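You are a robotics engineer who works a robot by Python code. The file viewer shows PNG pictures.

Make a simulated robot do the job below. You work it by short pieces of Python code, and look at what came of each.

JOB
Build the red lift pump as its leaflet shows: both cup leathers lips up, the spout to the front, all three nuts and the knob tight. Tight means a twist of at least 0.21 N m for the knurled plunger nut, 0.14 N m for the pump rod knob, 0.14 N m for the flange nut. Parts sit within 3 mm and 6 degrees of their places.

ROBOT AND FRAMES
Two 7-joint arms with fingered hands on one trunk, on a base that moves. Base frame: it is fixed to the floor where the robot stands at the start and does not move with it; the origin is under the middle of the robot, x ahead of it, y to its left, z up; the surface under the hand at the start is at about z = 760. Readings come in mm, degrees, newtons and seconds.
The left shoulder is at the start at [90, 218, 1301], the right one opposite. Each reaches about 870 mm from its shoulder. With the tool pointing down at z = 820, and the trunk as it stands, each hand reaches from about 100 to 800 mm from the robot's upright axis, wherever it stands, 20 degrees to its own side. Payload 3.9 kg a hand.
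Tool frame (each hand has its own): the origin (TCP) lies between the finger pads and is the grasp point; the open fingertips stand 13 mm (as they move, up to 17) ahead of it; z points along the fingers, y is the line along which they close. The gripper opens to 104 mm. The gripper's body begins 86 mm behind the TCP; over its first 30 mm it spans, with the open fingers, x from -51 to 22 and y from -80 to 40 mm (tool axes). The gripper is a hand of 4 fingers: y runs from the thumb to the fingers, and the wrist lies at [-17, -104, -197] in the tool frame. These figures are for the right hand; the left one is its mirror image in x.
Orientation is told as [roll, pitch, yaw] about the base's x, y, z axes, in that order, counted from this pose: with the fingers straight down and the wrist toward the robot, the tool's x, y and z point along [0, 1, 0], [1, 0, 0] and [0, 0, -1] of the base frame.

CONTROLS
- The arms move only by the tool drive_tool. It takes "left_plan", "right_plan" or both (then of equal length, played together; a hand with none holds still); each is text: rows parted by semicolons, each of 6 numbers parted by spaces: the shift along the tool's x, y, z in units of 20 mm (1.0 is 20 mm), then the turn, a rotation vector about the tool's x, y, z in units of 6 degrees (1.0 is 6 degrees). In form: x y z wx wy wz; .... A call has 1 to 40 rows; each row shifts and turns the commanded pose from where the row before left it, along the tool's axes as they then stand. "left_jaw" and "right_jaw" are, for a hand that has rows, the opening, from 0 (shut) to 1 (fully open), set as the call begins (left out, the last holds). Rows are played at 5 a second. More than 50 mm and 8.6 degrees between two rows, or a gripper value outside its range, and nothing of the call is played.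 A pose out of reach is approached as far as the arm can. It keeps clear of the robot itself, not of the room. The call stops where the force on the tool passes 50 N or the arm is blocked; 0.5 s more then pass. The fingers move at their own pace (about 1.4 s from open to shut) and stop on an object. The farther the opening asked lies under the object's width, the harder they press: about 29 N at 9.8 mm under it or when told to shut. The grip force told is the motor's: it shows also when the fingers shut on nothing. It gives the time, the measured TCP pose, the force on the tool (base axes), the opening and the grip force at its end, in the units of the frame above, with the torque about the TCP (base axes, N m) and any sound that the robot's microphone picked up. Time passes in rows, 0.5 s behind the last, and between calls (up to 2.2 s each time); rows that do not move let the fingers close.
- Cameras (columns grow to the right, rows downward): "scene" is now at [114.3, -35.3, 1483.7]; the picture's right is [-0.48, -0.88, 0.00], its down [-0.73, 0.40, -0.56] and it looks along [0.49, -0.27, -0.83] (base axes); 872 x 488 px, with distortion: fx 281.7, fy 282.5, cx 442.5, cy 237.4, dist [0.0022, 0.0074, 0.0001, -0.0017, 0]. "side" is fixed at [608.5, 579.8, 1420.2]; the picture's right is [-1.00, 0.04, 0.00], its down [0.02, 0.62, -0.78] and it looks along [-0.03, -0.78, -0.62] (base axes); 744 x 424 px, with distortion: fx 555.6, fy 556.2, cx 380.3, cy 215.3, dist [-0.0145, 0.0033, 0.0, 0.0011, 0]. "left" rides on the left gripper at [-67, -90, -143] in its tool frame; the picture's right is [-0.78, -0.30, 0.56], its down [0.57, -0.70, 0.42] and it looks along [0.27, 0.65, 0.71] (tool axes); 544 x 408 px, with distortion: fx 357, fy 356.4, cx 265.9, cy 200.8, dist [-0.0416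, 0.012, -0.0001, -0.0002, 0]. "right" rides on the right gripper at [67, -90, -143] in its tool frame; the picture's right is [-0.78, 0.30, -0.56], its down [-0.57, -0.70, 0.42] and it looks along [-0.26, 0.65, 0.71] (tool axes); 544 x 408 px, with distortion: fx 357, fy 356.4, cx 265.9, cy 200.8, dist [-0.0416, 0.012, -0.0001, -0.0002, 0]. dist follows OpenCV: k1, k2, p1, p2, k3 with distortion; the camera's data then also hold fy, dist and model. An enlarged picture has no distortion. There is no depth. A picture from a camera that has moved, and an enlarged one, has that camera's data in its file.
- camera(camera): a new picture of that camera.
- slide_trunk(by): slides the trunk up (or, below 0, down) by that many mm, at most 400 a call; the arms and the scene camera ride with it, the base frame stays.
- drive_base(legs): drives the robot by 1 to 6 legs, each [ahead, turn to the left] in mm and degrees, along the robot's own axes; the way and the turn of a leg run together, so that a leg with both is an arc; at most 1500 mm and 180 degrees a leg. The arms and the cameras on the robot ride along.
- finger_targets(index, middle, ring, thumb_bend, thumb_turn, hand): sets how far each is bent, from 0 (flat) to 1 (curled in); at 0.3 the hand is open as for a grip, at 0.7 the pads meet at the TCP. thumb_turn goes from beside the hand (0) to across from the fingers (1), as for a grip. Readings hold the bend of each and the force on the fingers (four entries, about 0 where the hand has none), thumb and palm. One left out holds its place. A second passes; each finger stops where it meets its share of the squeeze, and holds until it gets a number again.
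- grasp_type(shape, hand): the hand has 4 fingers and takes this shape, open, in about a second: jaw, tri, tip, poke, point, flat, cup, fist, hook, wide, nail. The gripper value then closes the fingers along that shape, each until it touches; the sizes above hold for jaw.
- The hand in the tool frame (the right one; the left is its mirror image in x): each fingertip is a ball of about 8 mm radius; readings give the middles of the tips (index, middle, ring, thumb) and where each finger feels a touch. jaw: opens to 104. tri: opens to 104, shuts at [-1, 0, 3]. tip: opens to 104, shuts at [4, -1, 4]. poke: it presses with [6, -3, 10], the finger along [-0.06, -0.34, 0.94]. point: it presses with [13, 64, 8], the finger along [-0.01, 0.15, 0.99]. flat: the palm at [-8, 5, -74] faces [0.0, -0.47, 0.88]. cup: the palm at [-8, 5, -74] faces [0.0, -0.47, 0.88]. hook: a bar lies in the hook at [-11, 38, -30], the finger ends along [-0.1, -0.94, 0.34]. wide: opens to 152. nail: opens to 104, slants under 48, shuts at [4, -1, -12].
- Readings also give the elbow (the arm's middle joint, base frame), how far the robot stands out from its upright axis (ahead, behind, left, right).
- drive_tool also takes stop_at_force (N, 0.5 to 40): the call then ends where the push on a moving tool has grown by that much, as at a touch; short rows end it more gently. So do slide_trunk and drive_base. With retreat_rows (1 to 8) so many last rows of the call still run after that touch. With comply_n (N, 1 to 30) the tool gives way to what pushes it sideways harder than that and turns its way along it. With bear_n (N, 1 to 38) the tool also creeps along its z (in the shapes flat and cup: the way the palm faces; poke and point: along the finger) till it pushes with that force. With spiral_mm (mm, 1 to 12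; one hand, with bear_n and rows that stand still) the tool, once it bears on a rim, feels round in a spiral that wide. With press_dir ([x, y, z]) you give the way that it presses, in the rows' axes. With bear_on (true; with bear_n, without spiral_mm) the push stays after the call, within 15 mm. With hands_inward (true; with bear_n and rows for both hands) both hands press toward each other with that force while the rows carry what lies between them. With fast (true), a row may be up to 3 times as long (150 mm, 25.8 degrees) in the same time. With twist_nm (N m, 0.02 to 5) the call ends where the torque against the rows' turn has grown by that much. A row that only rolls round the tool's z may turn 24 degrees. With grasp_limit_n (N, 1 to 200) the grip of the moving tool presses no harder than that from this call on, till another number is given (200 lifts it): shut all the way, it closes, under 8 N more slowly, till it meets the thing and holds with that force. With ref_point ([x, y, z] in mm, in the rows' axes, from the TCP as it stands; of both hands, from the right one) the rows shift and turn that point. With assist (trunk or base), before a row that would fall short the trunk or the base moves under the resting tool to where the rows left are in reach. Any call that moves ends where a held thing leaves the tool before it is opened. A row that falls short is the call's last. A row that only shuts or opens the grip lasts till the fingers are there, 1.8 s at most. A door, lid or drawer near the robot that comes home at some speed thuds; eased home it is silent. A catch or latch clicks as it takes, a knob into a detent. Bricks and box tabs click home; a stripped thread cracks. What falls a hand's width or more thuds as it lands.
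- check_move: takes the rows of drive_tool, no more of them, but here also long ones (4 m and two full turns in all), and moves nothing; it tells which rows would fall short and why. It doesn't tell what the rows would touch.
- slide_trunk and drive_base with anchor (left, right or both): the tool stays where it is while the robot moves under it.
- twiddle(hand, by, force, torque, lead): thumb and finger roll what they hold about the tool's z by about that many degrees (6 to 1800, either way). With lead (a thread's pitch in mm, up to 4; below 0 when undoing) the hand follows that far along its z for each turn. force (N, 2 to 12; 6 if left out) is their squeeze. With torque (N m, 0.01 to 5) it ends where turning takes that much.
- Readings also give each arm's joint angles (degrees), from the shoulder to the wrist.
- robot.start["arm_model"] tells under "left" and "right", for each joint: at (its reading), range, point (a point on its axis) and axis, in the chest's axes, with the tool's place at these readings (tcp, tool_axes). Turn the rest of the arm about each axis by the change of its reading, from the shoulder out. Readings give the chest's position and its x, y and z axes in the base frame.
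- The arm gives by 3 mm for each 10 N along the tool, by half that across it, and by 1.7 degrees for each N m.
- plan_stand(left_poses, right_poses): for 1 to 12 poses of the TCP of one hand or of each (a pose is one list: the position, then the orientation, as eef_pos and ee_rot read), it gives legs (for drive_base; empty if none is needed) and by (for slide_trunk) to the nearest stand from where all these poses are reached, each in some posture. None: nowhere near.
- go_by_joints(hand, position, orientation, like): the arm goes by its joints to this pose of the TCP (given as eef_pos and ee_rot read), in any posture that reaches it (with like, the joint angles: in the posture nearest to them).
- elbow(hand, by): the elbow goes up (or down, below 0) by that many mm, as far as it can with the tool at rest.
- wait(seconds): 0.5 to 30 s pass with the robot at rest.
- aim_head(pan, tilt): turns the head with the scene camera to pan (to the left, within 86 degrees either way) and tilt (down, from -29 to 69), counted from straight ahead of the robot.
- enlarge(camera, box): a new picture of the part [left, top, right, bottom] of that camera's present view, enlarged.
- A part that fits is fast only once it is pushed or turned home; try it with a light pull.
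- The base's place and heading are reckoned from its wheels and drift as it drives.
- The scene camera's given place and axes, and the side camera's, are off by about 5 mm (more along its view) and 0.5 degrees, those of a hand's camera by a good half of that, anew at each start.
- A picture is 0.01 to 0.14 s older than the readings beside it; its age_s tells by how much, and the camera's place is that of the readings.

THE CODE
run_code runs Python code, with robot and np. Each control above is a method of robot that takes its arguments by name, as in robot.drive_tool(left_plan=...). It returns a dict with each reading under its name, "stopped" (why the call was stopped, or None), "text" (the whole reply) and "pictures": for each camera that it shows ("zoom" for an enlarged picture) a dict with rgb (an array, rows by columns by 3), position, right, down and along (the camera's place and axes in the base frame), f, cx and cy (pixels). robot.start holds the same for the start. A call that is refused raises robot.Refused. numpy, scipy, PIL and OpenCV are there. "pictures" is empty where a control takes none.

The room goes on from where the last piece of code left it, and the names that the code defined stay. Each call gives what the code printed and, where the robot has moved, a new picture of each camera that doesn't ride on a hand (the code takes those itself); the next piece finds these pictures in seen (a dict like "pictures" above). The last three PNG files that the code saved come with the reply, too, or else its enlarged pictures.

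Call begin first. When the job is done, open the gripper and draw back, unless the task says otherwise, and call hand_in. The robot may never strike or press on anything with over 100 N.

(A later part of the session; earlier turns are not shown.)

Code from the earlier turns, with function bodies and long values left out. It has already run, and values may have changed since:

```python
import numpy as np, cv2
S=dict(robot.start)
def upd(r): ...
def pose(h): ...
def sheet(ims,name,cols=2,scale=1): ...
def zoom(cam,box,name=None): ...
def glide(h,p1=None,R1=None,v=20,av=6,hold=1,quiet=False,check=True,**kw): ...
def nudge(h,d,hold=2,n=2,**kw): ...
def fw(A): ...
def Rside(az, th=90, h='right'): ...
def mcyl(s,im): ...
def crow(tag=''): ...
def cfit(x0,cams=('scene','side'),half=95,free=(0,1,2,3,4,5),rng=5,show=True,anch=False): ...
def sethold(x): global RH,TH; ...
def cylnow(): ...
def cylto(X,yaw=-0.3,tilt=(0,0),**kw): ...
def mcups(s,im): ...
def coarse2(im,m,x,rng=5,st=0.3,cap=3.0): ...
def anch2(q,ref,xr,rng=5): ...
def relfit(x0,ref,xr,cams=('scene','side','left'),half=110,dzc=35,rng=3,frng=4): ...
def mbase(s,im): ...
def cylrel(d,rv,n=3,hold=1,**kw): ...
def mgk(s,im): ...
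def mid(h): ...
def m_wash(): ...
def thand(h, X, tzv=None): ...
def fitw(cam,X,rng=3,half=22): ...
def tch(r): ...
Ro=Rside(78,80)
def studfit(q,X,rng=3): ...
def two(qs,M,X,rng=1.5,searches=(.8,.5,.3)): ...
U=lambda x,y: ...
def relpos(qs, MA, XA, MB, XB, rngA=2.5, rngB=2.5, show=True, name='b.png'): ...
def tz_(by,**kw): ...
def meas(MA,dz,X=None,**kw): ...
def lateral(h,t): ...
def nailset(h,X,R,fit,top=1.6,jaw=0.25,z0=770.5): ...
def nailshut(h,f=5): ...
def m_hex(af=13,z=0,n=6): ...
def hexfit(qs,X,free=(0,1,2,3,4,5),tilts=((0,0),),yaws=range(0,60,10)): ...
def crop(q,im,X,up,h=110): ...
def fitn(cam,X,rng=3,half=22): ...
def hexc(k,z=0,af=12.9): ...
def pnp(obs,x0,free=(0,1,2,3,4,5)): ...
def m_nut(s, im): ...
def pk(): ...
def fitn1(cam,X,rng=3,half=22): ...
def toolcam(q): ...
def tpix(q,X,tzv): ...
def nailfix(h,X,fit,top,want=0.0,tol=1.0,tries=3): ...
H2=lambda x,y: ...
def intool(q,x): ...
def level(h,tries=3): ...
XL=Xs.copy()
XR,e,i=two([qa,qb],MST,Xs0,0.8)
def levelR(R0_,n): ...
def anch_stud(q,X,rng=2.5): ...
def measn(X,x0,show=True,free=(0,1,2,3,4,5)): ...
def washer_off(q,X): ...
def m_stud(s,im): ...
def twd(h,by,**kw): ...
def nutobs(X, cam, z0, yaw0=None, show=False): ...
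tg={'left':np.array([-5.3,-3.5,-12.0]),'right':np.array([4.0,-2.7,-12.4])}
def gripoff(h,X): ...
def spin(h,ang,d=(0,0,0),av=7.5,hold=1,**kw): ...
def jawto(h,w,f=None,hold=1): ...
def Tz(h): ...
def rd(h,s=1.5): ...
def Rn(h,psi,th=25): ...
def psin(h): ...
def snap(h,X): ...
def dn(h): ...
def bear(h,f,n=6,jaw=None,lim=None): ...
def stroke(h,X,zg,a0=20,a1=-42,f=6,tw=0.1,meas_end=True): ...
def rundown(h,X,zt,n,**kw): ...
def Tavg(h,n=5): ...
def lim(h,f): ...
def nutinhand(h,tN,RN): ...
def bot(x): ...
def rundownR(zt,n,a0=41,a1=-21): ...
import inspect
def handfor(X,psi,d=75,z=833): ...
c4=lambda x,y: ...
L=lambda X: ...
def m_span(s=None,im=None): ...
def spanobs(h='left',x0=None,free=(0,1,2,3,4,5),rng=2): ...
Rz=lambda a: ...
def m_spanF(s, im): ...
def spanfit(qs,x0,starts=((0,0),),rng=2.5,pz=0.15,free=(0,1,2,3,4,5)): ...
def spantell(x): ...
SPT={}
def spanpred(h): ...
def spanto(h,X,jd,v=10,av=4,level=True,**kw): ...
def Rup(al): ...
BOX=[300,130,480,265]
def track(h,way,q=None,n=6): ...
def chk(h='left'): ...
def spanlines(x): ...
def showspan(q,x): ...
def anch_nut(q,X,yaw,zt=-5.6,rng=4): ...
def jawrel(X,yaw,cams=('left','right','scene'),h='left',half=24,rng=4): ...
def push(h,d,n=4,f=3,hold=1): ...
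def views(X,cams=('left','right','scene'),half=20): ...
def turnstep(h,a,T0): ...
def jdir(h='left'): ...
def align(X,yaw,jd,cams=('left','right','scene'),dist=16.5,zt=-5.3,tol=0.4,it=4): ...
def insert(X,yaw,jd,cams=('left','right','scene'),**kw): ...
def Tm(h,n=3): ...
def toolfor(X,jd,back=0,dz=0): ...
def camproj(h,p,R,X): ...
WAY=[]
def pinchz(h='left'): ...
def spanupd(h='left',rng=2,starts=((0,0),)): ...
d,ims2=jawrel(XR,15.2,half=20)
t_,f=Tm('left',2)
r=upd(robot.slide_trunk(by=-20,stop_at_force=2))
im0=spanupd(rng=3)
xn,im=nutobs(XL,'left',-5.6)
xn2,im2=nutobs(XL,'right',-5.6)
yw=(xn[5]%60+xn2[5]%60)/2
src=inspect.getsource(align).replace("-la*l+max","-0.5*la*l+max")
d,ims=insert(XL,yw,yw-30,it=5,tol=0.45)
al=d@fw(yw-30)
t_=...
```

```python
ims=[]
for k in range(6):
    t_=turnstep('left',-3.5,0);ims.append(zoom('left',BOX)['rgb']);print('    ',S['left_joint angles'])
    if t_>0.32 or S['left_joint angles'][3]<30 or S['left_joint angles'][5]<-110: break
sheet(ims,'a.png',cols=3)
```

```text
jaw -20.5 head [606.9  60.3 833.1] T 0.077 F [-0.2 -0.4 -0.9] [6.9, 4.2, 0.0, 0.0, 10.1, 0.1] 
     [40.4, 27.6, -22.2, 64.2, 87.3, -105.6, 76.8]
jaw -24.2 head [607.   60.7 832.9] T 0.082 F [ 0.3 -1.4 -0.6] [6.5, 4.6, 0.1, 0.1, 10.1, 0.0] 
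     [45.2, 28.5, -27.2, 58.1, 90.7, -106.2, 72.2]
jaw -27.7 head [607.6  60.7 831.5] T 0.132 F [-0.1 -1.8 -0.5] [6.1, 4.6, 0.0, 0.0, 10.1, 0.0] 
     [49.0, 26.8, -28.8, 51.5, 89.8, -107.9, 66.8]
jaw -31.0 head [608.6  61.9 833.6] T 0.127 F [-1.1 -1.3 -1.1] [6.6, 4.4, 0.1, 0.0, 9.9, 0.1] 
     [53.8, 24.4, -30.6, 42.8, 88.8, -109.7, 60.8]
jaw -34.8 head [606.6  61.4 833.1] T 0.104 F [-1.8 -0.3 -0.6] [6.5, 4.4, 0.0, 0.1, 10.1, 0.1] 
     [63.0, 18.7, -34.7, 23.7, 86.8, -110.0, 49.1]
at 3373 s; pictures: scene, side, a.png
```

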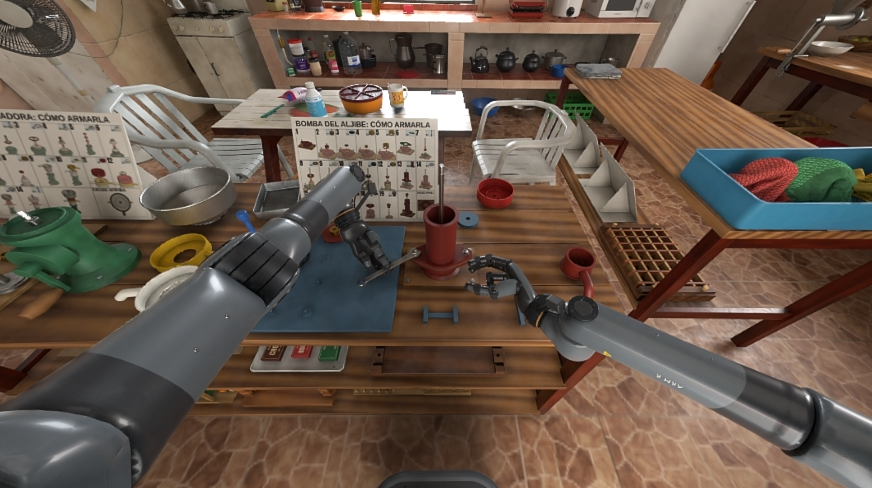

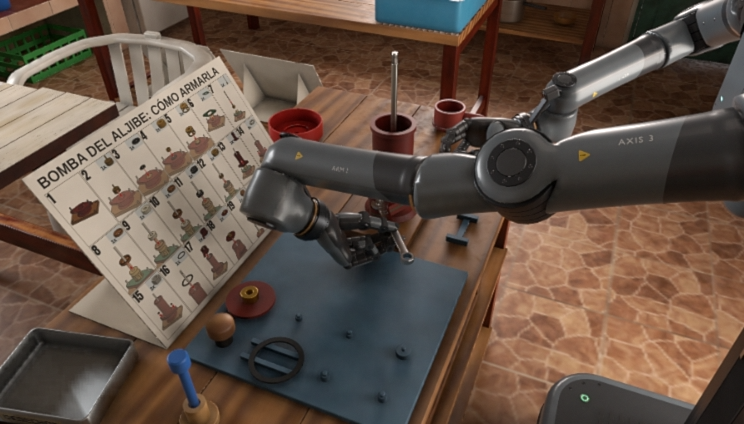

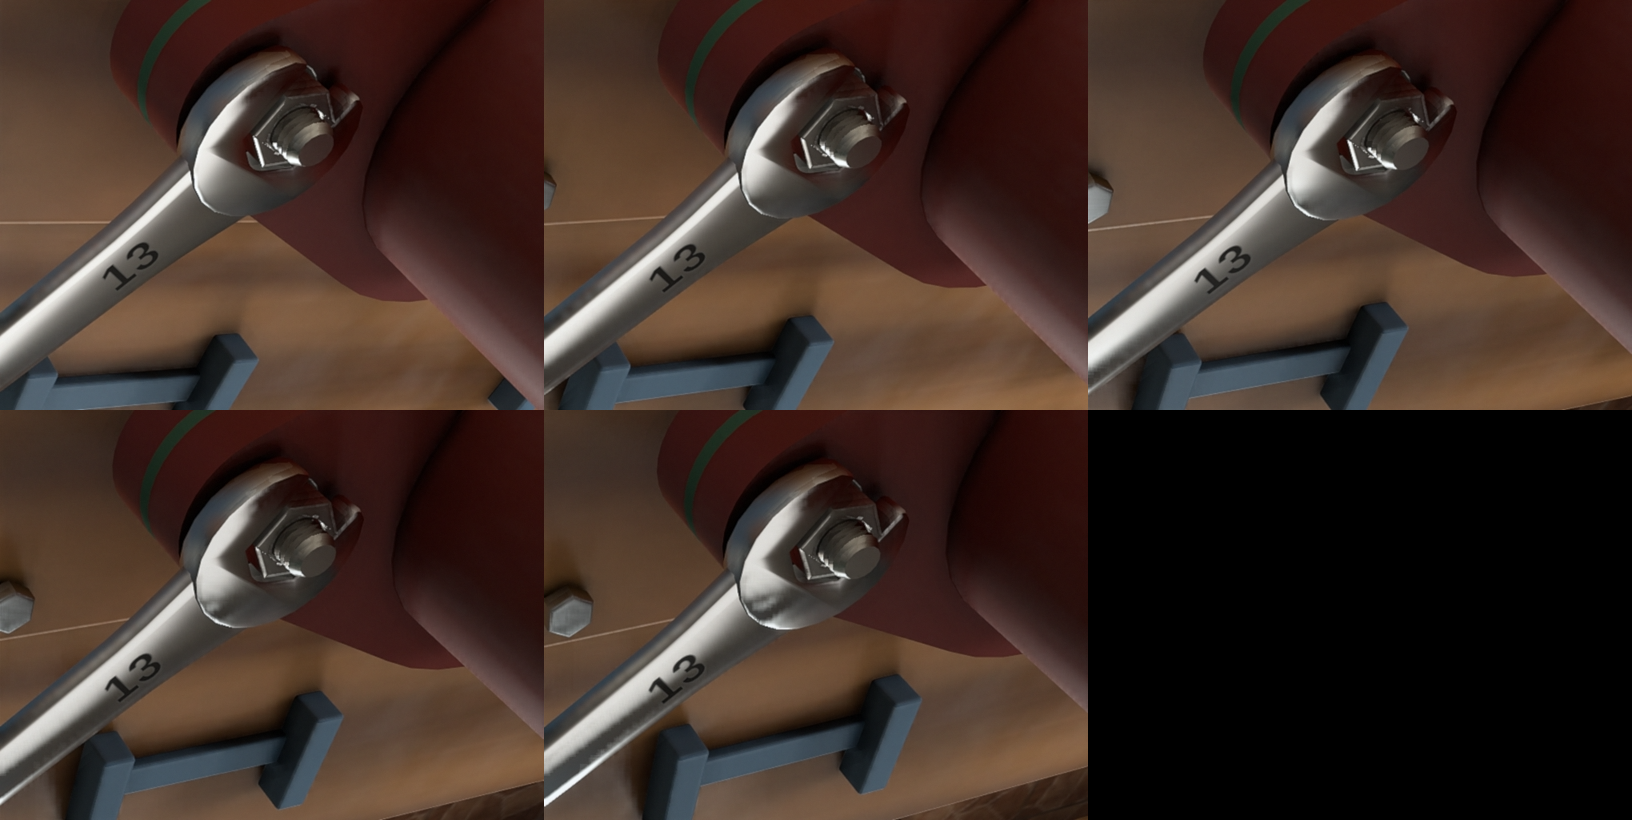

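```python
r=spin('left',2.5,av=1,hold=1)
r=push('left',-21*fw(jdir()),n=6,f=4)
xn,im=nutobs(XL,'left',-5.6);xn2,im2=nutobs(XL,'right',-5.6)
yw=(xn[5]%60+xn2[5]%60)/2;print(yw)
assert 50<yw<60
jd1=yw-30
for jd in (-15,5,jd1):
    r=spanto('left',XL+[0,0,-4.5]-22*fw(jd),jd,v=8,av=5,stop_at_force=3)
    if r.get('stopped'): raise RuntimeError('touch')
im0=spanupd(rng=3);pinchz()
spanto('left',XL+[0,0,-5.0]-18*fw(jd1),jd1,v=5,stop_at_force=3)
d,ims=insert(XL,yw,jd1,it=7,tol=0.45);al=d@fw(jd1);print('along',al)
sheet(ims,'a.png',cols=3)
```

```text
left p [537.2 133.8 829.9] rpy [-43.9  84.   -2.5] F [ 0.2 -0.4  0.2] T [ 0.04 -0.02  0.  ] w 0.0 gf 12.7 ff [6.5, 5.1, 0.0, 0.1, 10.8, 0.0] stop: None
  nut top -5.72 yaw 57.0 0.7 (array([3. , 2.1, 0. ]), 96, 0.09)
  nut top -5.31 yaw 55.2 0.69 (array([ 0.8, -0.6,  0. ]), 93, 0.07)
56.13513422495694
  at [585.5  66.5 834.1] F [-0.8 -0.4 -0.3] [34.4, 38.2, -29.0, 79.2, 98.0, -96.1, 86.0] 
  at [582.6  58.6 832.4] F [ 0.3 -0.2 -0.7] [19.4, 41.6, -25.6, 101.5, 91.0, -78.0, 107.7] 
  at [584.3  48.  835. ] F [-0.6 -0.6 -0.7] [9.5, 39.4, -28.6, 116.6, 69.9, -61.7, 134.4] 
  in tool [-81.3   3.    2.2] 106 0.05  head [584.4  48.6 835.4] jaw dir 26.2 ring end up -0.5 roll -0.1
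  handle middle at the pinch [0.  0.8 4.6] axis [ 1.   -0.06  0.03] normal [-0.06 -1.   -0.07]
  at [591.8  52.3 832.6] F [ 0.2 -0.2 -0.7] [10.5, 39.3, -28.3, 114.6, 71.7, -62.2, 133.0] 
    left (array([2. , 0.5, 0. ]), 106, 0.05) [-16.3  -8.6  -5.9] 90 0.08
    right (array([ 0.9, -0.4,  0. ]), 99, 0.06) [-17.8 -12.1  -5.6] 64 0.12
    scene (array([-0.1,  0.4,  0. ]), 71, 0.12) [-17.1 -10.2  -5.6] 66 0.1
  jaw - stud top [-15.94 -10.01  -6.94] [0.07, 0.08, 0.09]
  along -18.7 side -1.96 up -1.64 jaw 25.8
    left (array([2.4, 1.5, 0. ]), 110, 0.06) [-14.6  -8.9  -5.3] 94 0.09
    right (array([-1. , -1.1,  0. ]), 92, 0.05) [-12.7 -10.7  -2.8] 43 0.15
    scene (array([0. , 0.3, 0. ]), 66, 0.16) [-16.8  -9.3  -2.8] 76 0.07
  jaw - stud top [-13.77  -9.4   -4.66] [1.14, 2.32, 1.18]
  along -16.5 side -2.37 up 0.64 jaw 25.8
    left (array([0.8, 1.4, 0. ]), 110, 0.07) [-15.2  -7.4  -5.4] 91 0.08
    right (array([-0.6, -1. ,  0. ]), 100, 0.04) [-16.9  -9.3  -4.2] 76 0.11
    scene (array([0. , 0.3, 0. ]), 67, 0.17) [-16.3  -7.7  -4.2] 76 0.08
  jaw - stud top [-15.22  -7.5   -5.39] [0.07, 0.09, 0.11]
  along -17.0 side -0.03 up -0.09 jaw 25.9
left p [524.2  50.4 834.1] rpy [-38.9  84.7  60.2] F [-1.3 -0.6 -1.3] T [-0.02  0.05 -0.02] w 0.0 gf 12.7 ff [6.7, 5.4, 0.0, 0.0, 11.1, 0.0] stop: None
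    left (array([2.9, 0.1, 0. ]), 92, 0.05) [-2.6 -0.  -3.7] 84 0.07
    right (array([-0.7, -0.9,  0. ]), 77, 0.05) [ 2.2  4.7 -2.5] 33 0.1
    scene (array([-0.1,  0.3,  0. ]), 64, 0.09) [-3.8 -1.5 -2.5] 65 0.13
  jaw - stud top [-2.72 -0.21 -2.02] [1.46, 2.17, 1.68]
along -2.53210935416715
at 3389 s; pictures: scene, side, a.png
```

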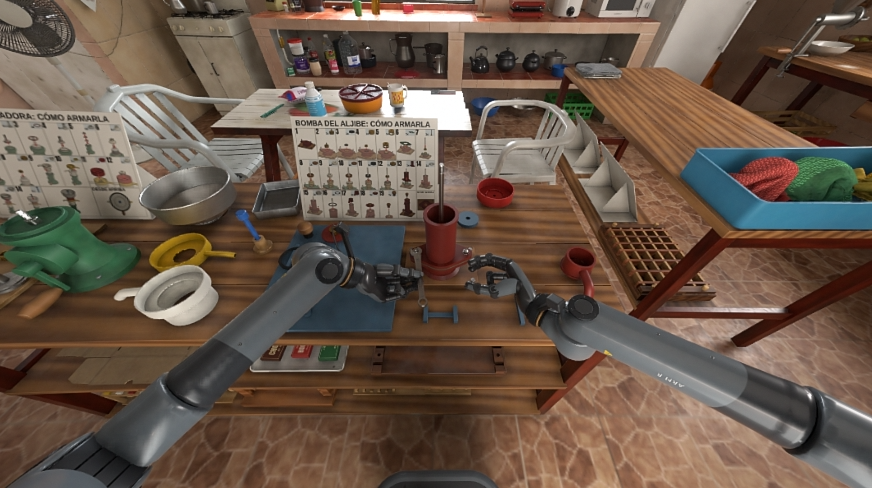

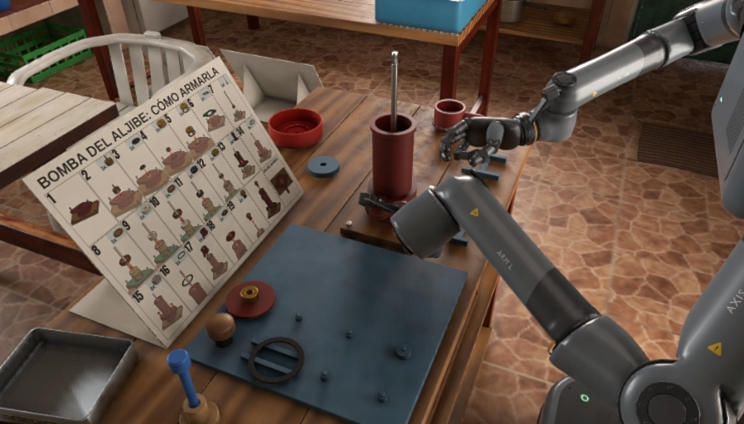

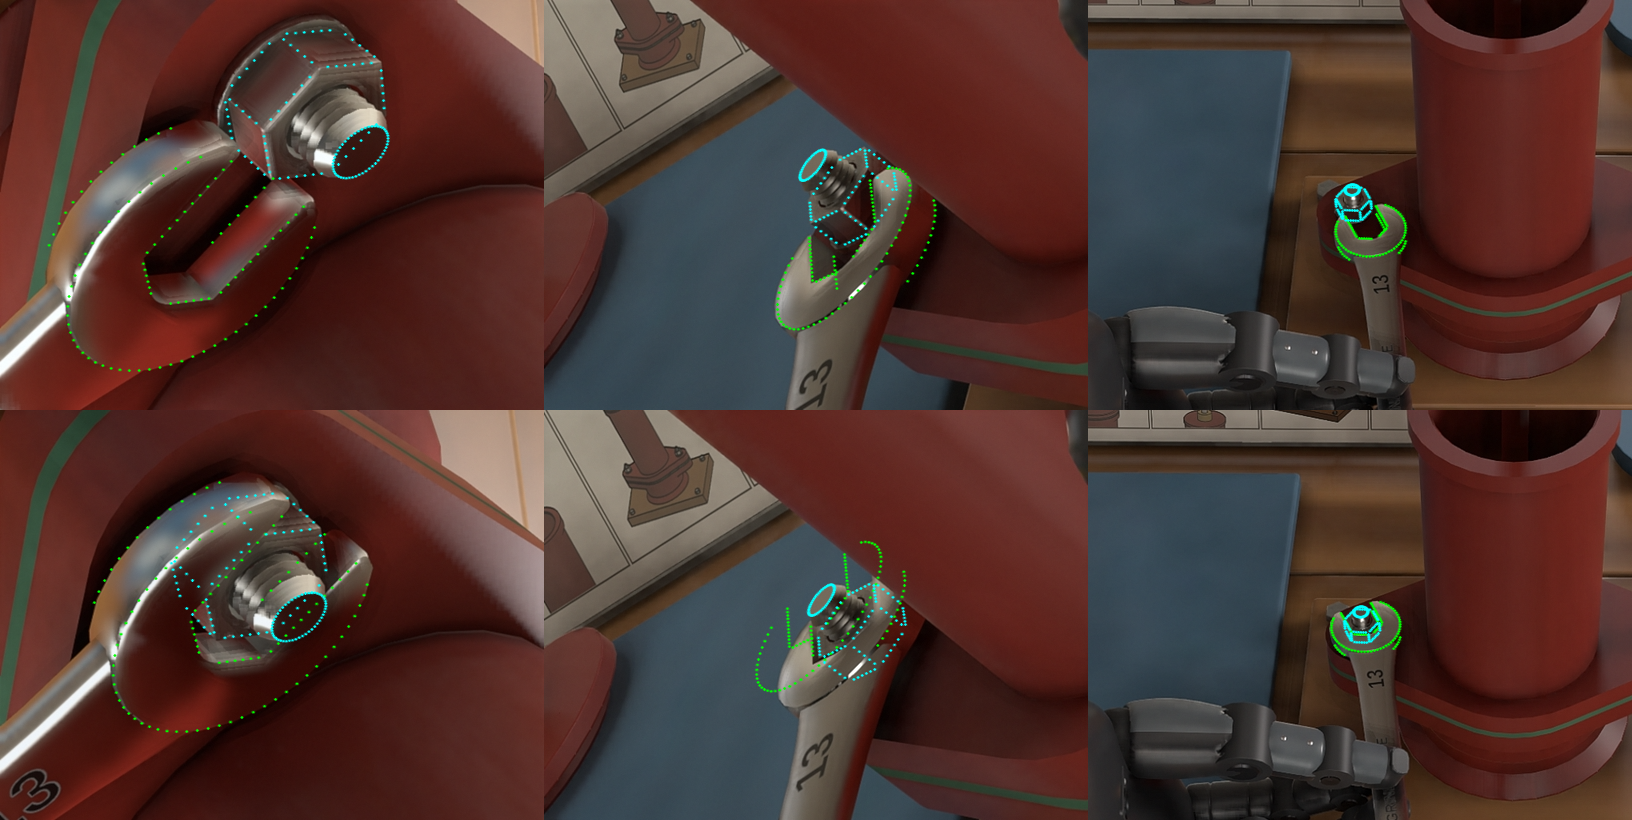

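```python
tz_(-1.2);r=push('left',1.6*fw(jd1),n=3,f=2.5)
d,ims=jawrel(XL,yw,half=20,rng=6);al=d@fw(jd1)
tg['left']=SPT['left'][0]+SPT['left'][1]@np.array([1.0,0,0]);print(Tm('left',2));ts=[]
for k in range(14):
    t_=turnstep('left',-4,0);ts.append(t_);ims.append(zoom('left',BOX)['rgb'])
    if len(ts)>2 and np.mean(ts[-2:])>0.3: break
print(Tm('left',5),S['left_joint angles'])
sheet(ims[:3]+ims[3:][-3:],'a.png',cols=3)
```

```text
left p [525.9  50.3 832.6] rpy [-39.1  84.7  60.1] F [-2.4 -1.2 -1.3] T [-0.02  0.   -0.04] w 0.0 gf 12.7 ff [6.6, 4.6, 0.0, 0.0, 10.4, 0.1] stop: None
    left (array([2.3, 0.8, 0. ]), 93, 0.05) [-1.2  0.5 -4.1] 78 0.09
    right (array([-0.7, -0.6,  0. ]), 83, 0.04) [-2.2 -1.8 -4. ] 64 0.12
    scene (array([-0.2,  0.3,  0. ]), 63, 0.09) [-1.4 -0.8 -4. ] 56 0.14
  jaw - stud top [-0.91 -0.56 -4.8 ] [0.13, 0.14, 0.22]
(np.float64(0.04600309542373475), array([-2.65, -1.24, -0.72]))
jaw 21.9 head [607.3  59.3 833.6] T 0.222 F [-2.1 -3.  -1.1] [6.5, 4.6, 0.1, 0.1, 10.1, 0.0] 
jaw 18.1 head [607.4  60.4 833.9] T 0.281 F [-1.5 -3.2 -0.5] [6.2, 4.6, 0.0, 0.0, 10.1, 0.1] 
jaw 14.2 head [607.6  60.4 835.2] T 0.264 F [-0.5 -3.2 -1. ] [7.0, 4.4, 0.0, 0.0, 10.4, 0.1] 
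jaw 10.2 head [606.6  59.8 834.2] T 0.358 F [-0.5 -4.  -1. ] [6.7, 4.5, 0.1, 0.0, 10.2, 0.0] 
(np.float64(0.24066504753506673), array([-1.17, -3.06, -0.77])) [20.6, 40.1, -25.8, 100.0, 88.5, -75.3, 112.0]
at 3402 s; pictures: scene, side, a.png
```

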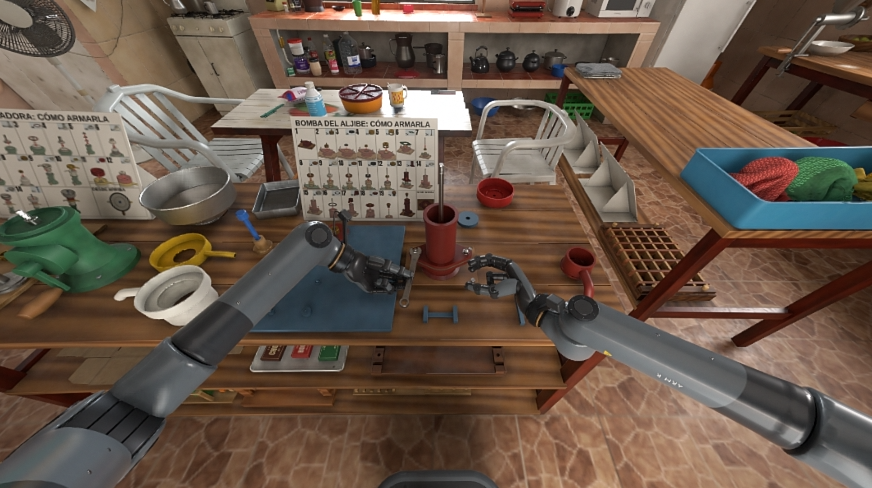

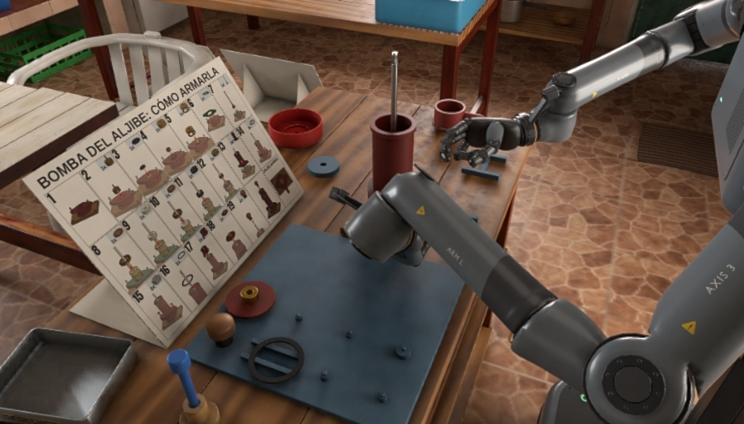

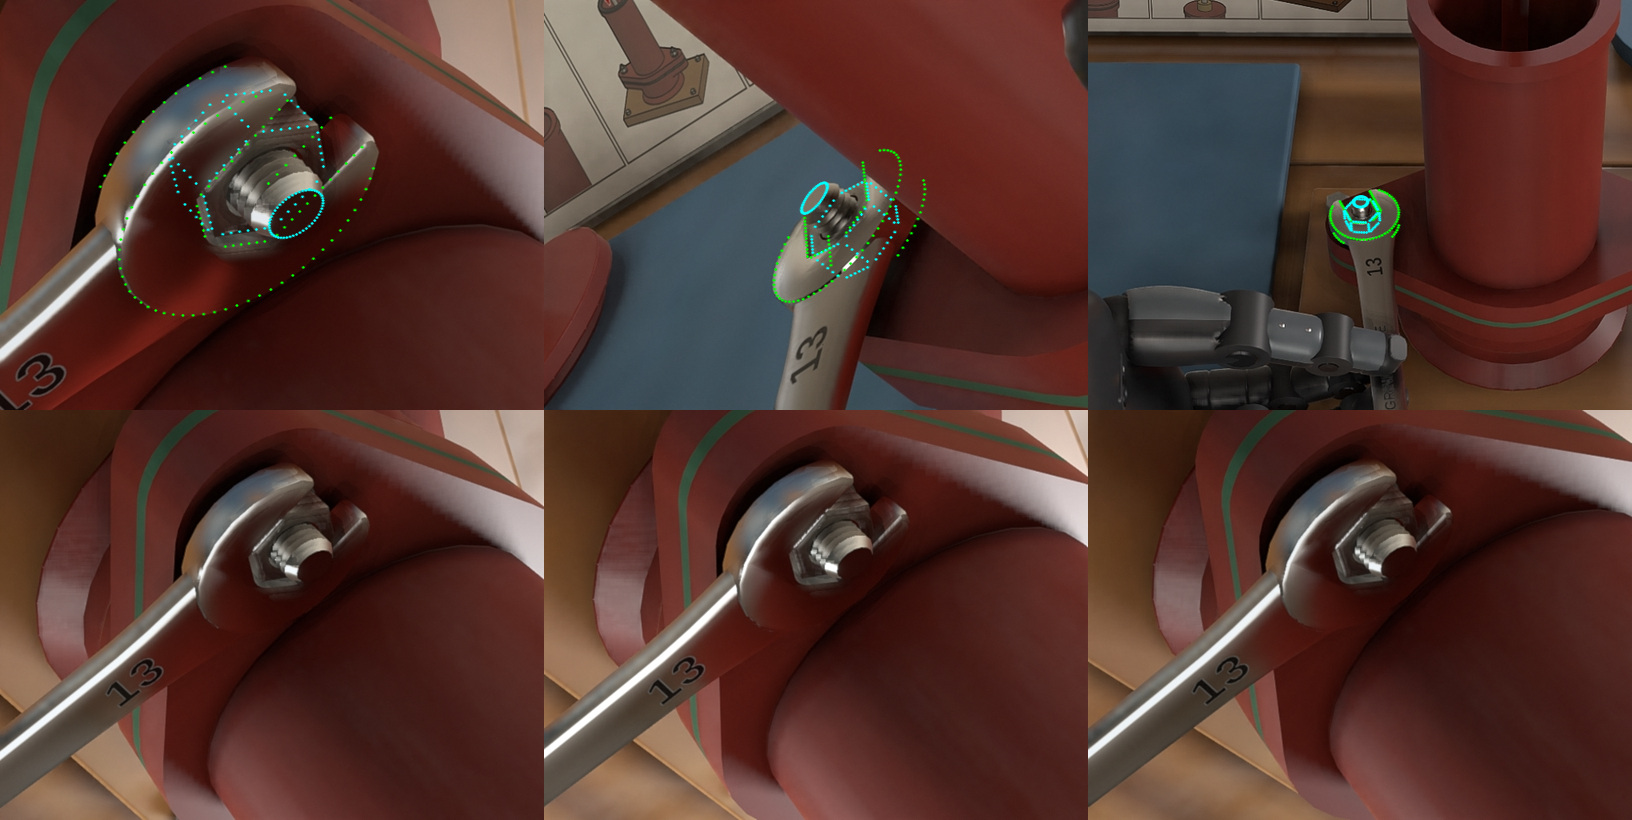

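```python
def nyaw(): return (jdir()+2+30)%60
r=spin('left',2.5,av=1,hold=1);print(Tm('left',2))
nudge('left',-1.2*fw(jdir()),n=2,hold=1)
tz_(-2.0);print(Tm('left',2))
d,ims=jawrel(XL,(jdir()+30)%60,half=20,rng=6)
for k in range(3):
    t_=turnstep('left',-3,0)
print(Tm('left',5))
d,ims2=jawrel(XL,nyaw(),half=20,rng=6)
sheet(ims+ims2,'a.png',cols=3)
```

```text
(np.float64(0.008248505020624321), array([-1.81, -0.23, -0.2 ]))
(np.float64(0.022139221992946732), array([ 0.63, -0.52, -0.25]))
    left (array([1.7, 1.3, 0. ]), 99, 0.08) [-1.9 -3.1 -7.7] 64 0.12
    right (array([1.3, 0.4, 0. ]), 84, 0.06) [ 0.2  2.1 -6.5] 71 0.08
    scene (array([-0.1,  0.3,  0. ]), 59, 0.09) [-0.5 -0.5 -6.5] 48 0.18
  jaw - stud top [-1.87 -0.34 -5.29] [0.28, 0.17, 0.36]
jaw 9.5 head [606.3  60.4 831.1] T 0.223 F [ 0.6 -2.9 -0.4] [5.9, 5.2, 0.0, 0.0, 10.6, 0.0] 
jaw 6.3 head [605.7  57.4 831.5] T 0.363 F [ 0.1 -4.5 -0.6] [5.9, 4.5, 0.0, 0.1, 9.9, 0.0] 
jaw 3.3 head [605.5  57.  830.9] T 0.413 F [ 0.4 -5.2 -0.8] [6.0, 4.4, 0.1, 0.0, 9.8, 0.1] 
(np.float64(0.358942427024108), array([ 0.69, -4.54, -0.73]))
    left (array([2. , 0.8, 0. ]), 102, 0.06) [-2.2 -3.1 -7.7] 70 0.12
    right (array([1.3, 0.4, 0. ]), 91, 0.05) [ 1.3  3.6 -7.3] 71 0.13
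    scene (array([-0.2,  0.3,  0. ]), 61, 0.09) [ 0.2  0.4 -7.3] 39 0.23
  jaw - stud top [-1.78  0.15 -5.25] [0.09, 0.12, 0.18]
at 3415 s; pictures: scene, side, a.png
```

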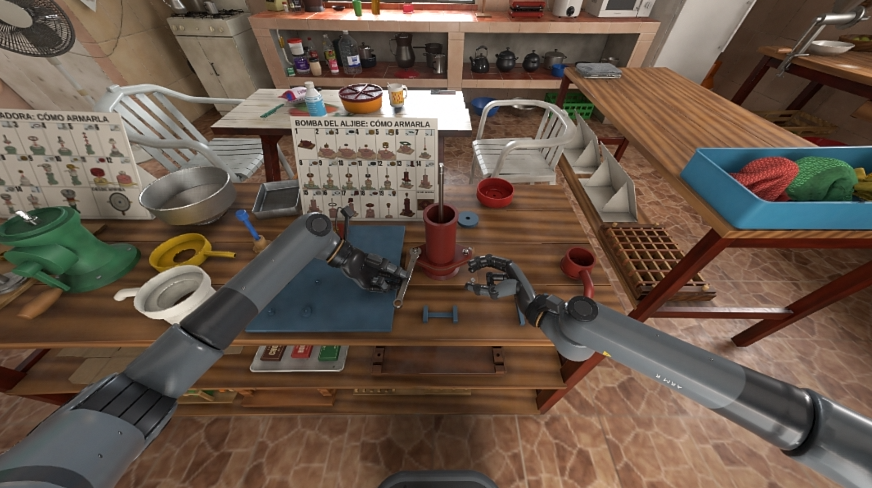

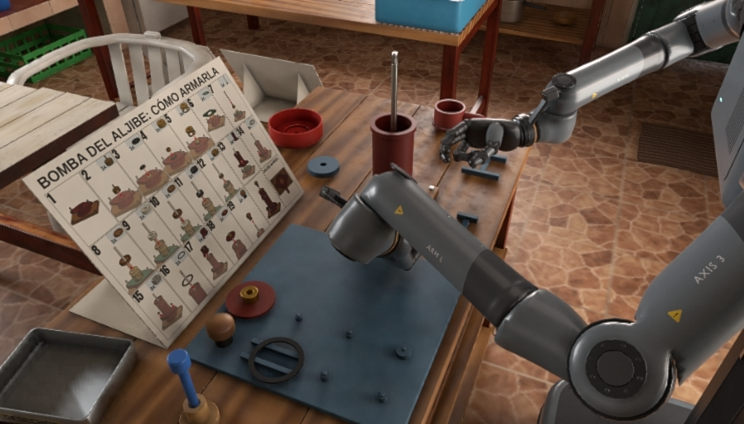

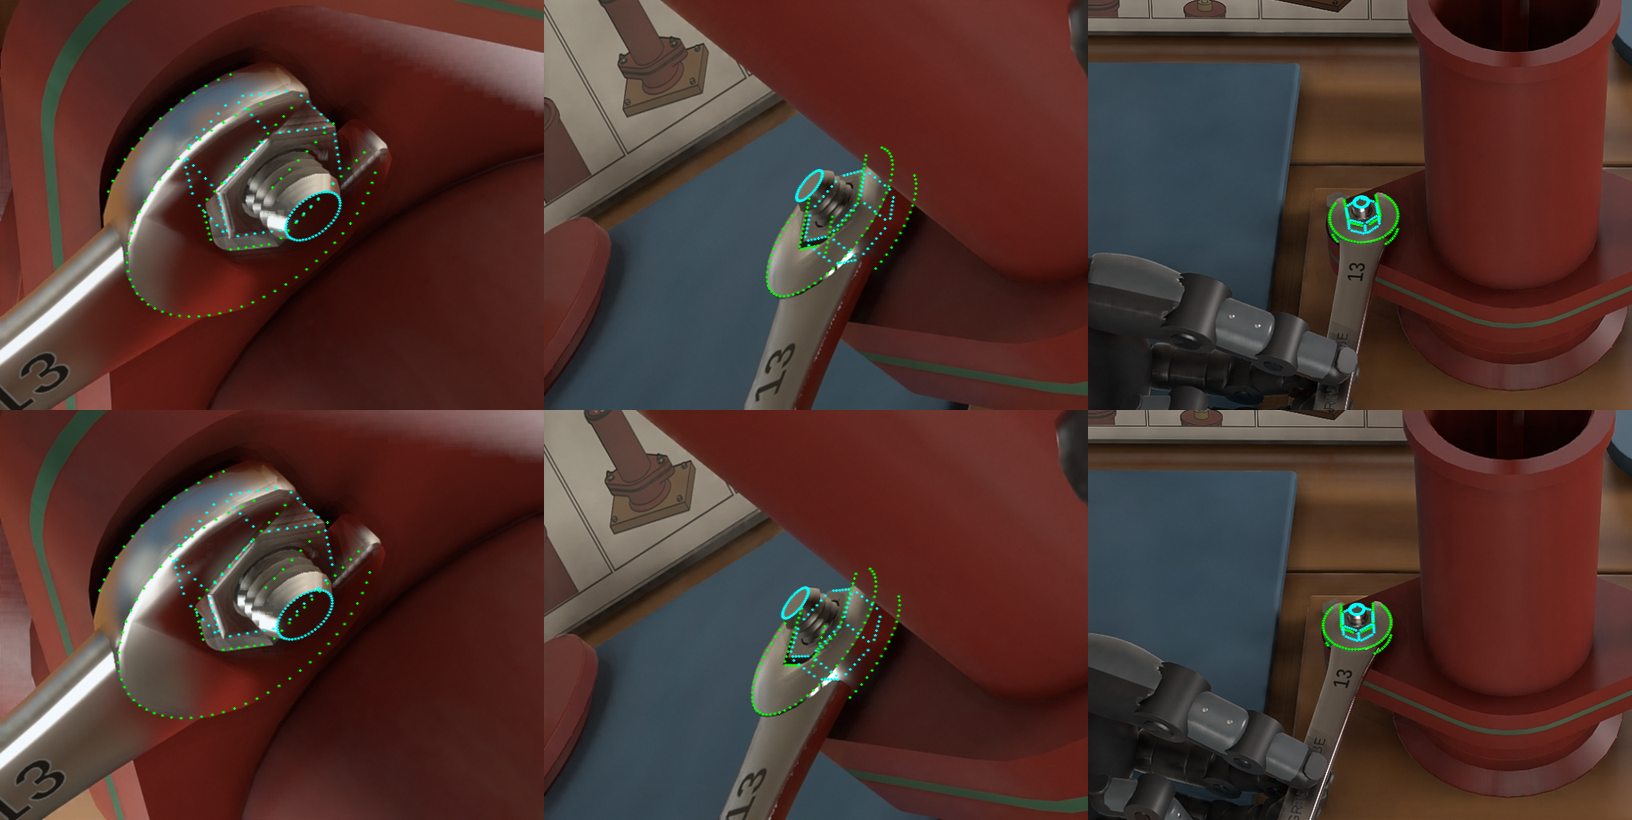

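```python
r=spin('left',3.5,av=1,hold=1);print(Tm('left',2))
r=push('left',-20*fw(jdir()),n=6,f=5)
xn,im=nutobs(XL,'left',-5.6);xn2,im2=nutobs(XL,'right',-5.6)
yw=(xn[5]%60+xn2[5]%60)/2;print(yw);jd1=yw-30
im0=spanupd(rng=4);pinchz()
spanto('left',XL+[0,0,-5.6]-19*fw(jd1),jd1,v=5,stop_at_force=3)
d,ims=insert(XL,yw,jd1,it=7,tol=0.45,zt=-6.0);al=d@fw(jd1);print('along',al)
sheet(ims,'a.png',cols=3)
```

```text
(np.float64(0.019580471020103154), array([-0.34, -0.42, -0.55]))
left p [506.6  75.2 830.1] rpy [-38.2  84.4  41.7] F [ 0.4  0.2 -0.6] T [-0.01  0.04 -0.03] w 0.0 gf 13.4 ff [6.6, 5.1, 0.1, 0.0, 10.8, 0.0] stop: None
  nut top -5.51 yaw 37.8 0.66 (array([0.8, 1.7, 0. ]), 101, 0.08)
  nut top -5.51 yaw 38.0 0.82 (array([1.1, 0.3, 0. ]), 93, 0.08)
37.90841959054161
  in tool [-81.3   1.5   2. ] 97 0.05  head [584.9  59.7 831.8] jaw dir 6.5 ring end up -1.3 roll -0.3
  handle middle at the pinch [0.  0.9 4. ] axis [ 1.   -0.04  0.02] normal [-0.04 -1.   -0.07]
  at [587.1  56.4 833.4] F [ 0.1  0.6 -0.5] [18.6, 40.9, -25.6, 102.5, 89.6, -76.3, 112.2] 
    left (array([ 1.9, -0.6,  0. ]), 103, 0.04) [-20.9  -1.4  -6.1] 90 0.06
    right (array([1.2, 0.3, 0. ]), 115, 0.04) [-23.8  -6.   -4.8] 82 0.11
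    scene (array([-0.1,  0.2,  0. ]), 63, 0.13) [-22.4  -2.7  -4.8] 53 0.16
  jaw - stud top [-20.85  -2.48  -6.76] [0.12, 0.01, 0.11]
  along -21.0 side 0.42 up -0.76 jaw 8.4
    left (array([2. , 0.1, 0. ]), 103, 0.05) [-16.9  -1.6  -5.8] 89 0.06
    right (array([ 1.3, -1.2,  0. ]), 104, 0.03) [-17.1  -2.8  -6.2] 78 0.12
    scene (array([-0.2,  0.3,  0. ]), 69, 0.13) [-17.1  -2.8  -6.2] 45 0.2
  jaw - stud top [-16.94  -2.65  -6.41] [0.11, 0.09, 0.1]
  along -17.1 side -0.29 up -0.41 jaw 8.1
left p [526.8  73.4 831.5] rpy [-27.6  85.7  54.4] F [-1.4  0.8 -1.8] T [-0.03  0.03  0.  ] w 0.0 gf 12.9 ff [6.8, 5.1, 0.0, 0.1, 11.1, 0.0] stop: stopped in row 10 (left hand): the force on the tool changed by as much as was asked; the commanded pose now lies on the row's line, as far along as the tool got
    left (array([2.2, 0.7, 0. ]), 98, 0.06) [-1.   0.1 -6. ] 90 0.07
    right (array([ 1.3, -1.3,  0. ]), 103, 0.03) [-2.1 -1.3 -5.5] 51 0.18
    scene (array([-0.1,  0.2,  0. ]), 57, 0.12) [-1.  -0.1 -5.5] 38 0.19
  jaw - stud top [-0.89 -0.05 -6.06] [0.15, 0.15, 0.28]
along -0.8846947308882611
at 3424 s; pictures: scene, side, a.png
```

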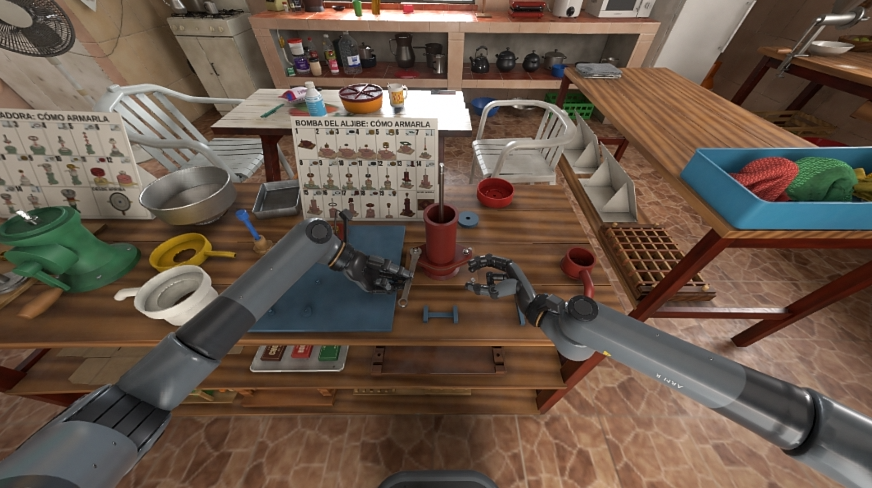

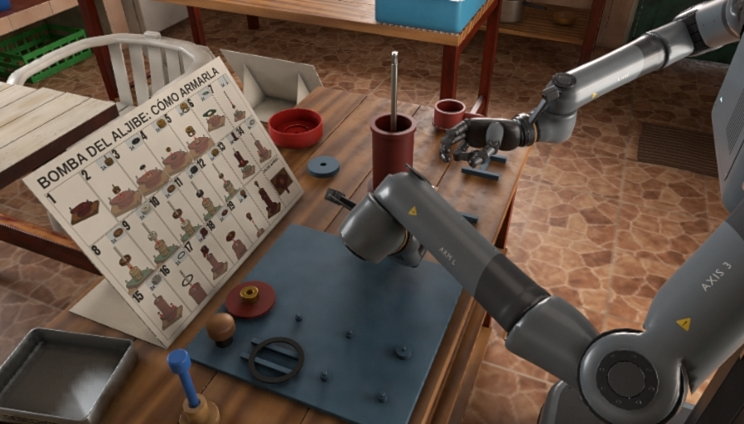

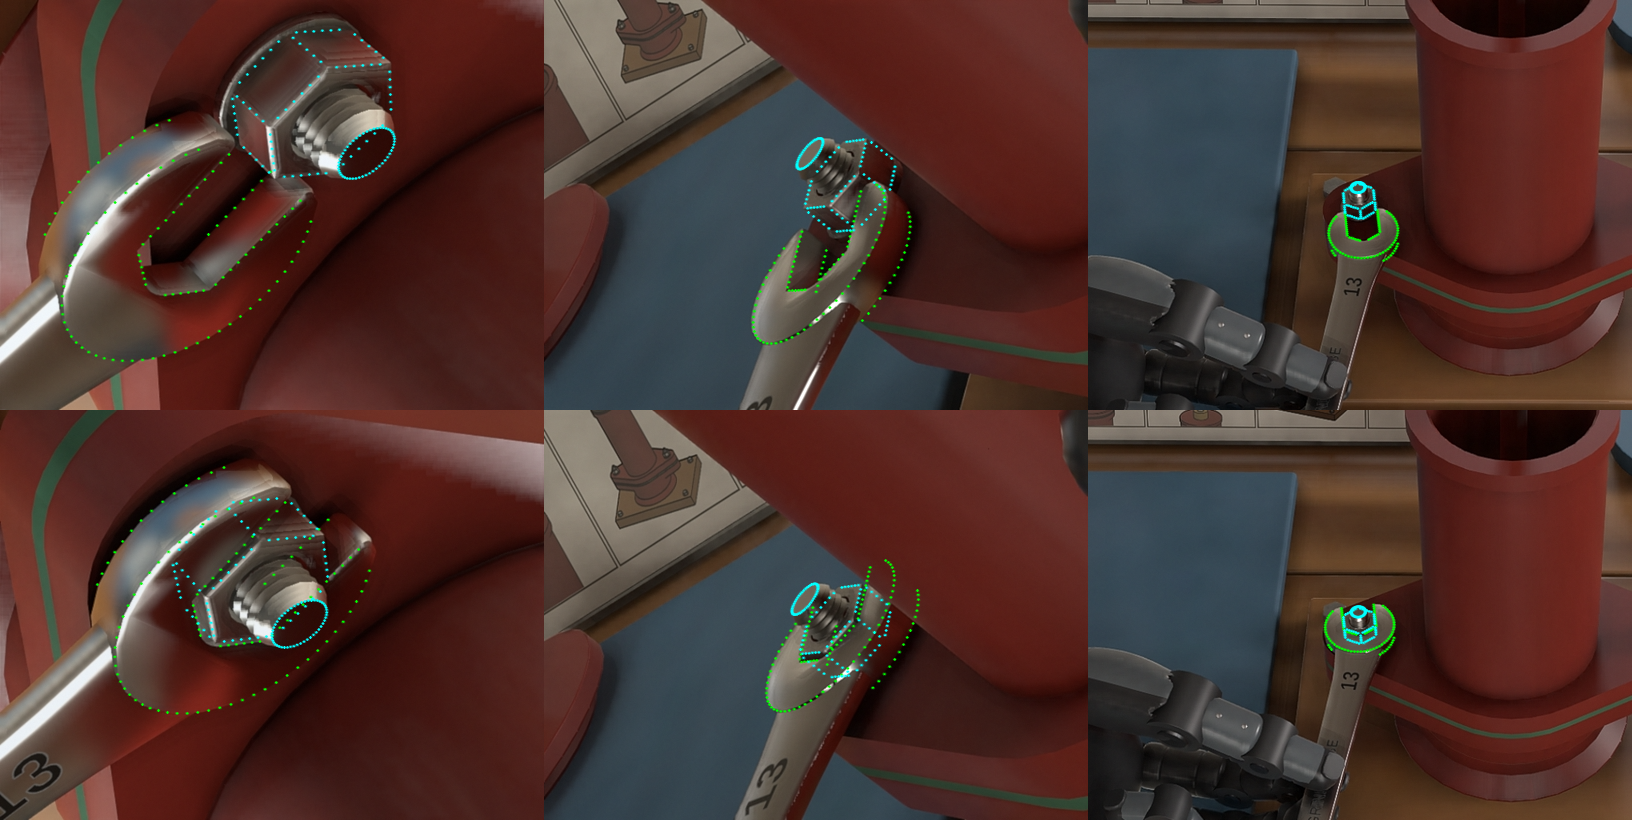

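```python
tg['left']=SPT['left'][0]+SPT['left'][1]@np.array([0.9,0,0]);ims=[]
for k in range(5):
    t_=turnstep('left',-2,0);ims.append(zoom('left',BOX)['rgb'])
    if t_>0.36: break
print(Tm('left',5))
sheet(ims,'a.png',cols=3)
```

```text
jaw 6.3 head [606.8  61.4 831.6] T 0.005 F [-1.4  0.  -1. ] [6.6, 4.9, 0.0, 0.0, 10.6, 0.0] 
jaw 4.3 head [606.9  59.5 833.3] T 0.109 F [-1.9 -0.9 -1. ] [6.4, 4.7, 0.0, 0.0, 10.3, 0.0] 
jaw 2.3 head [607.8  58.8 831.9] T 0.208 F [-2.2 -1.8 -0.6] [6.6, 4.4, 0.0, 0.0, 10.2, 0.0] 
jaw 0.2 head [607.5  57.5 832.1] T 0.221 F [-3.1 -1.8 -0.7] [6.9, 4.6, 0.1, 0.0, 10.5, 0.0] 
jaw -1.6 head [606.5  58.6 831.3] T 0.216 F [-1.5 -1.9 -0.7] [6.5, 4.9, 0.1, 0.1, 10.6, 0.1] 
(np.float64(0.14689897554373516), array([-1.08, -1.42, -0.71]))
at 3436 s; pictures: scene, side, a.png
```

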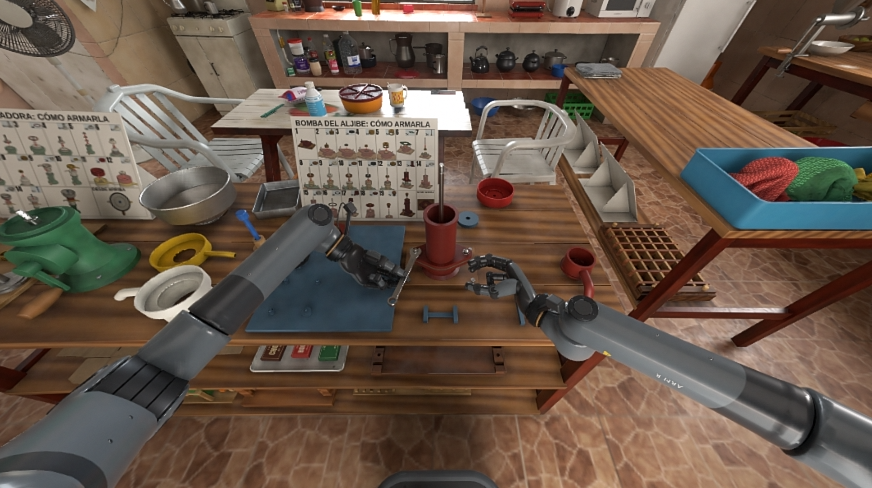

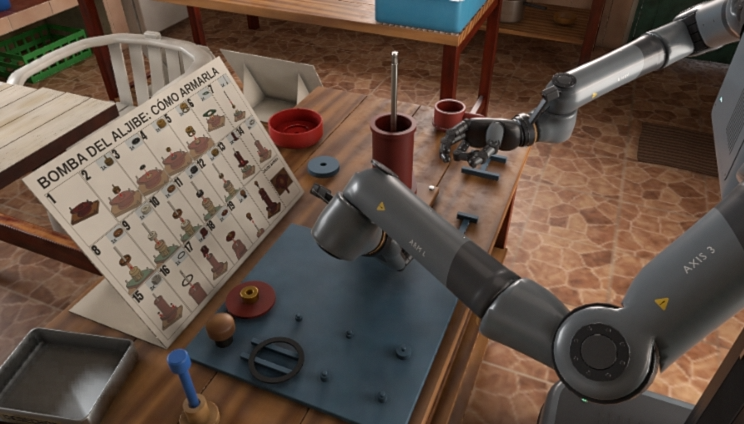

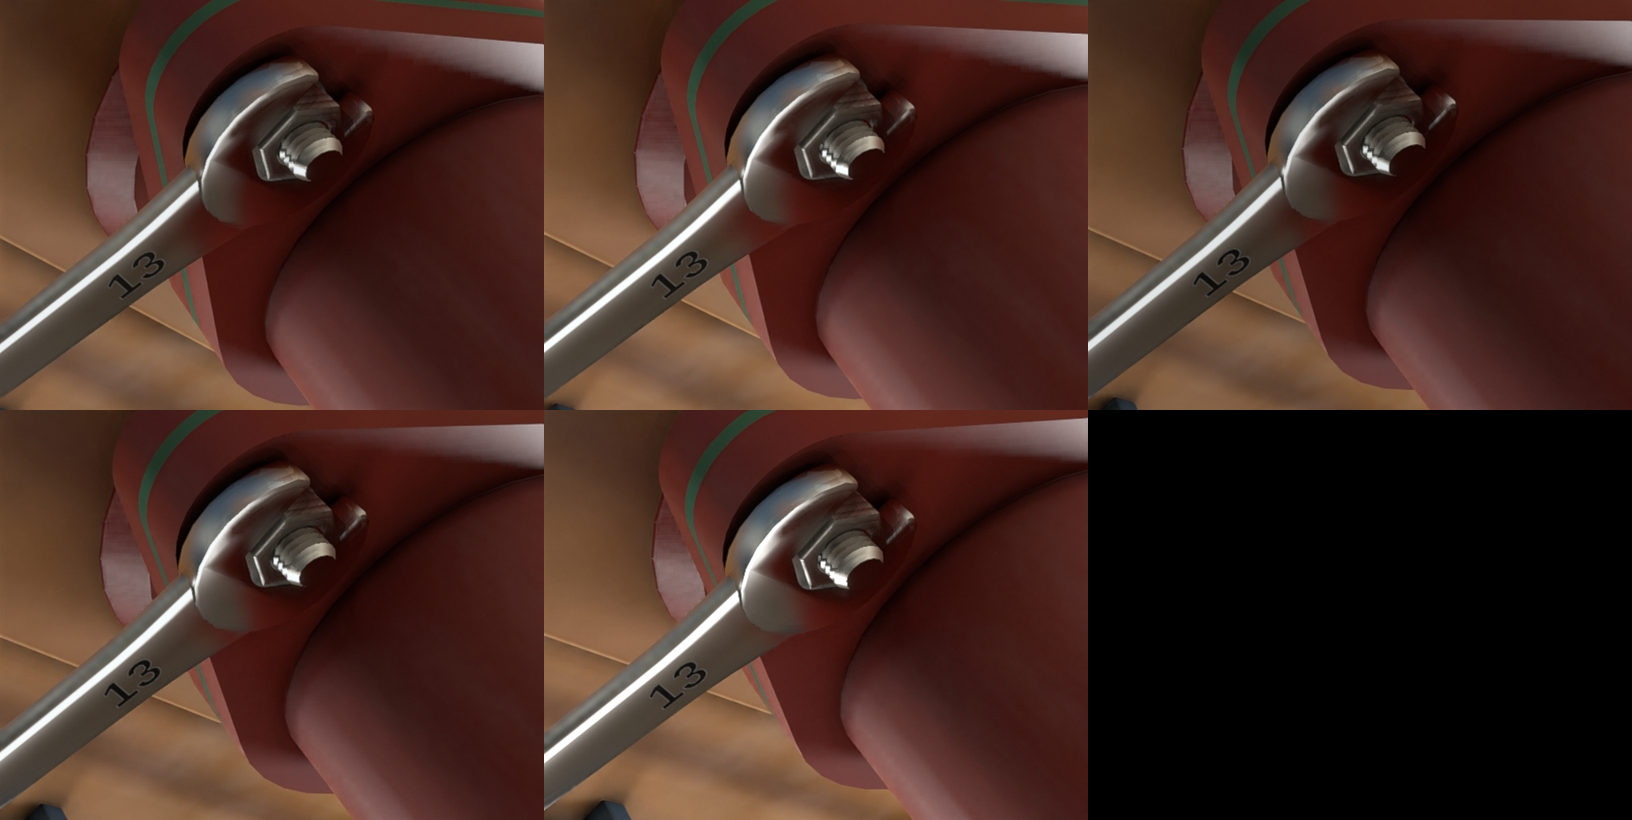

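```python
ims=[];ts=[]
for k in range(6):
    t_=turnstep('left',-3.5,0);ts.append(t_);ims.append(zoom('left',BOX)['rgb'])
    if len(ts)>1 and min(ts[-2:])>0.3: break
print(Tm('left',5),S['left_joint angles'])
d,ims2=jawrel(XL,nyaw(),half=20,rng=6)
sheet(ims[-3:]+ims2,'a.png',cols=3)
```

```text
jaw -5.3 head [606.6  59.7 830.8] T 0.216 F [-1.2 -2.4 -0.7] [6.3, 4.4, 0.0, 0.0, 10.1, 0.0] 
jaw -8.5 head [606.5  58.4 831.6] T 0.167 F [ 0.  -2.5 -0.5] [6.4, 4.7, 0.0, 0.1, 10.3, 0.0] 
jaw -12.2 head [606.4  58.  831.5] T 0.201 F [-2.5 -1.3 -1.1] [6.6, 4.6, 0.0, 0.0, 10.4, 0.0] 
jaw -15.7 head [607.3  59.8 832.2] T 0.227 F [-1.6 -2.2 -0.7] [6.5, 4.6, 0.0, 0.0, 10.4, 0.0] 
jaw -19.2 head [606.5  59.4 832.5] T 0.23 F [-1.4 -2.1 -1. ] [6.6, 4.5, 0.0, 0.0, 10.3, 0.0] 
jaw -22.7 head [605.5  58.7 832. ] T 0.261 F [-2.  -2.  -0.7] [6.6, 4.1, 0.1, 0.0, 9.9, 0.0] 
(np.float64(0.18304396657334468), array([-1.24, -2.03, -0.76])) [46.0, 31.3, -32.4, 59.5, 96.2, -103.6, 76.0]
    left (array([1.3, 1.4, 0. ]), 105, 0.05) [-1.4 -0.3 -6.7] 74 0.11
    right (array([ 1.4, -1.2,  0. ]), 88, 0.04) [-0.8  0.4 -6.2] 77 0.11
    scene (array([-0. ,  0.1,  0. ]), 55, 0.13) [-1.5  0.8 -6.2] 46 0.21
  jaw - stud top [-1.    0.56 -6.24] [0.19, 0.26, 0.43]
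at 3450 s; pictures: scene, side, a.png
```

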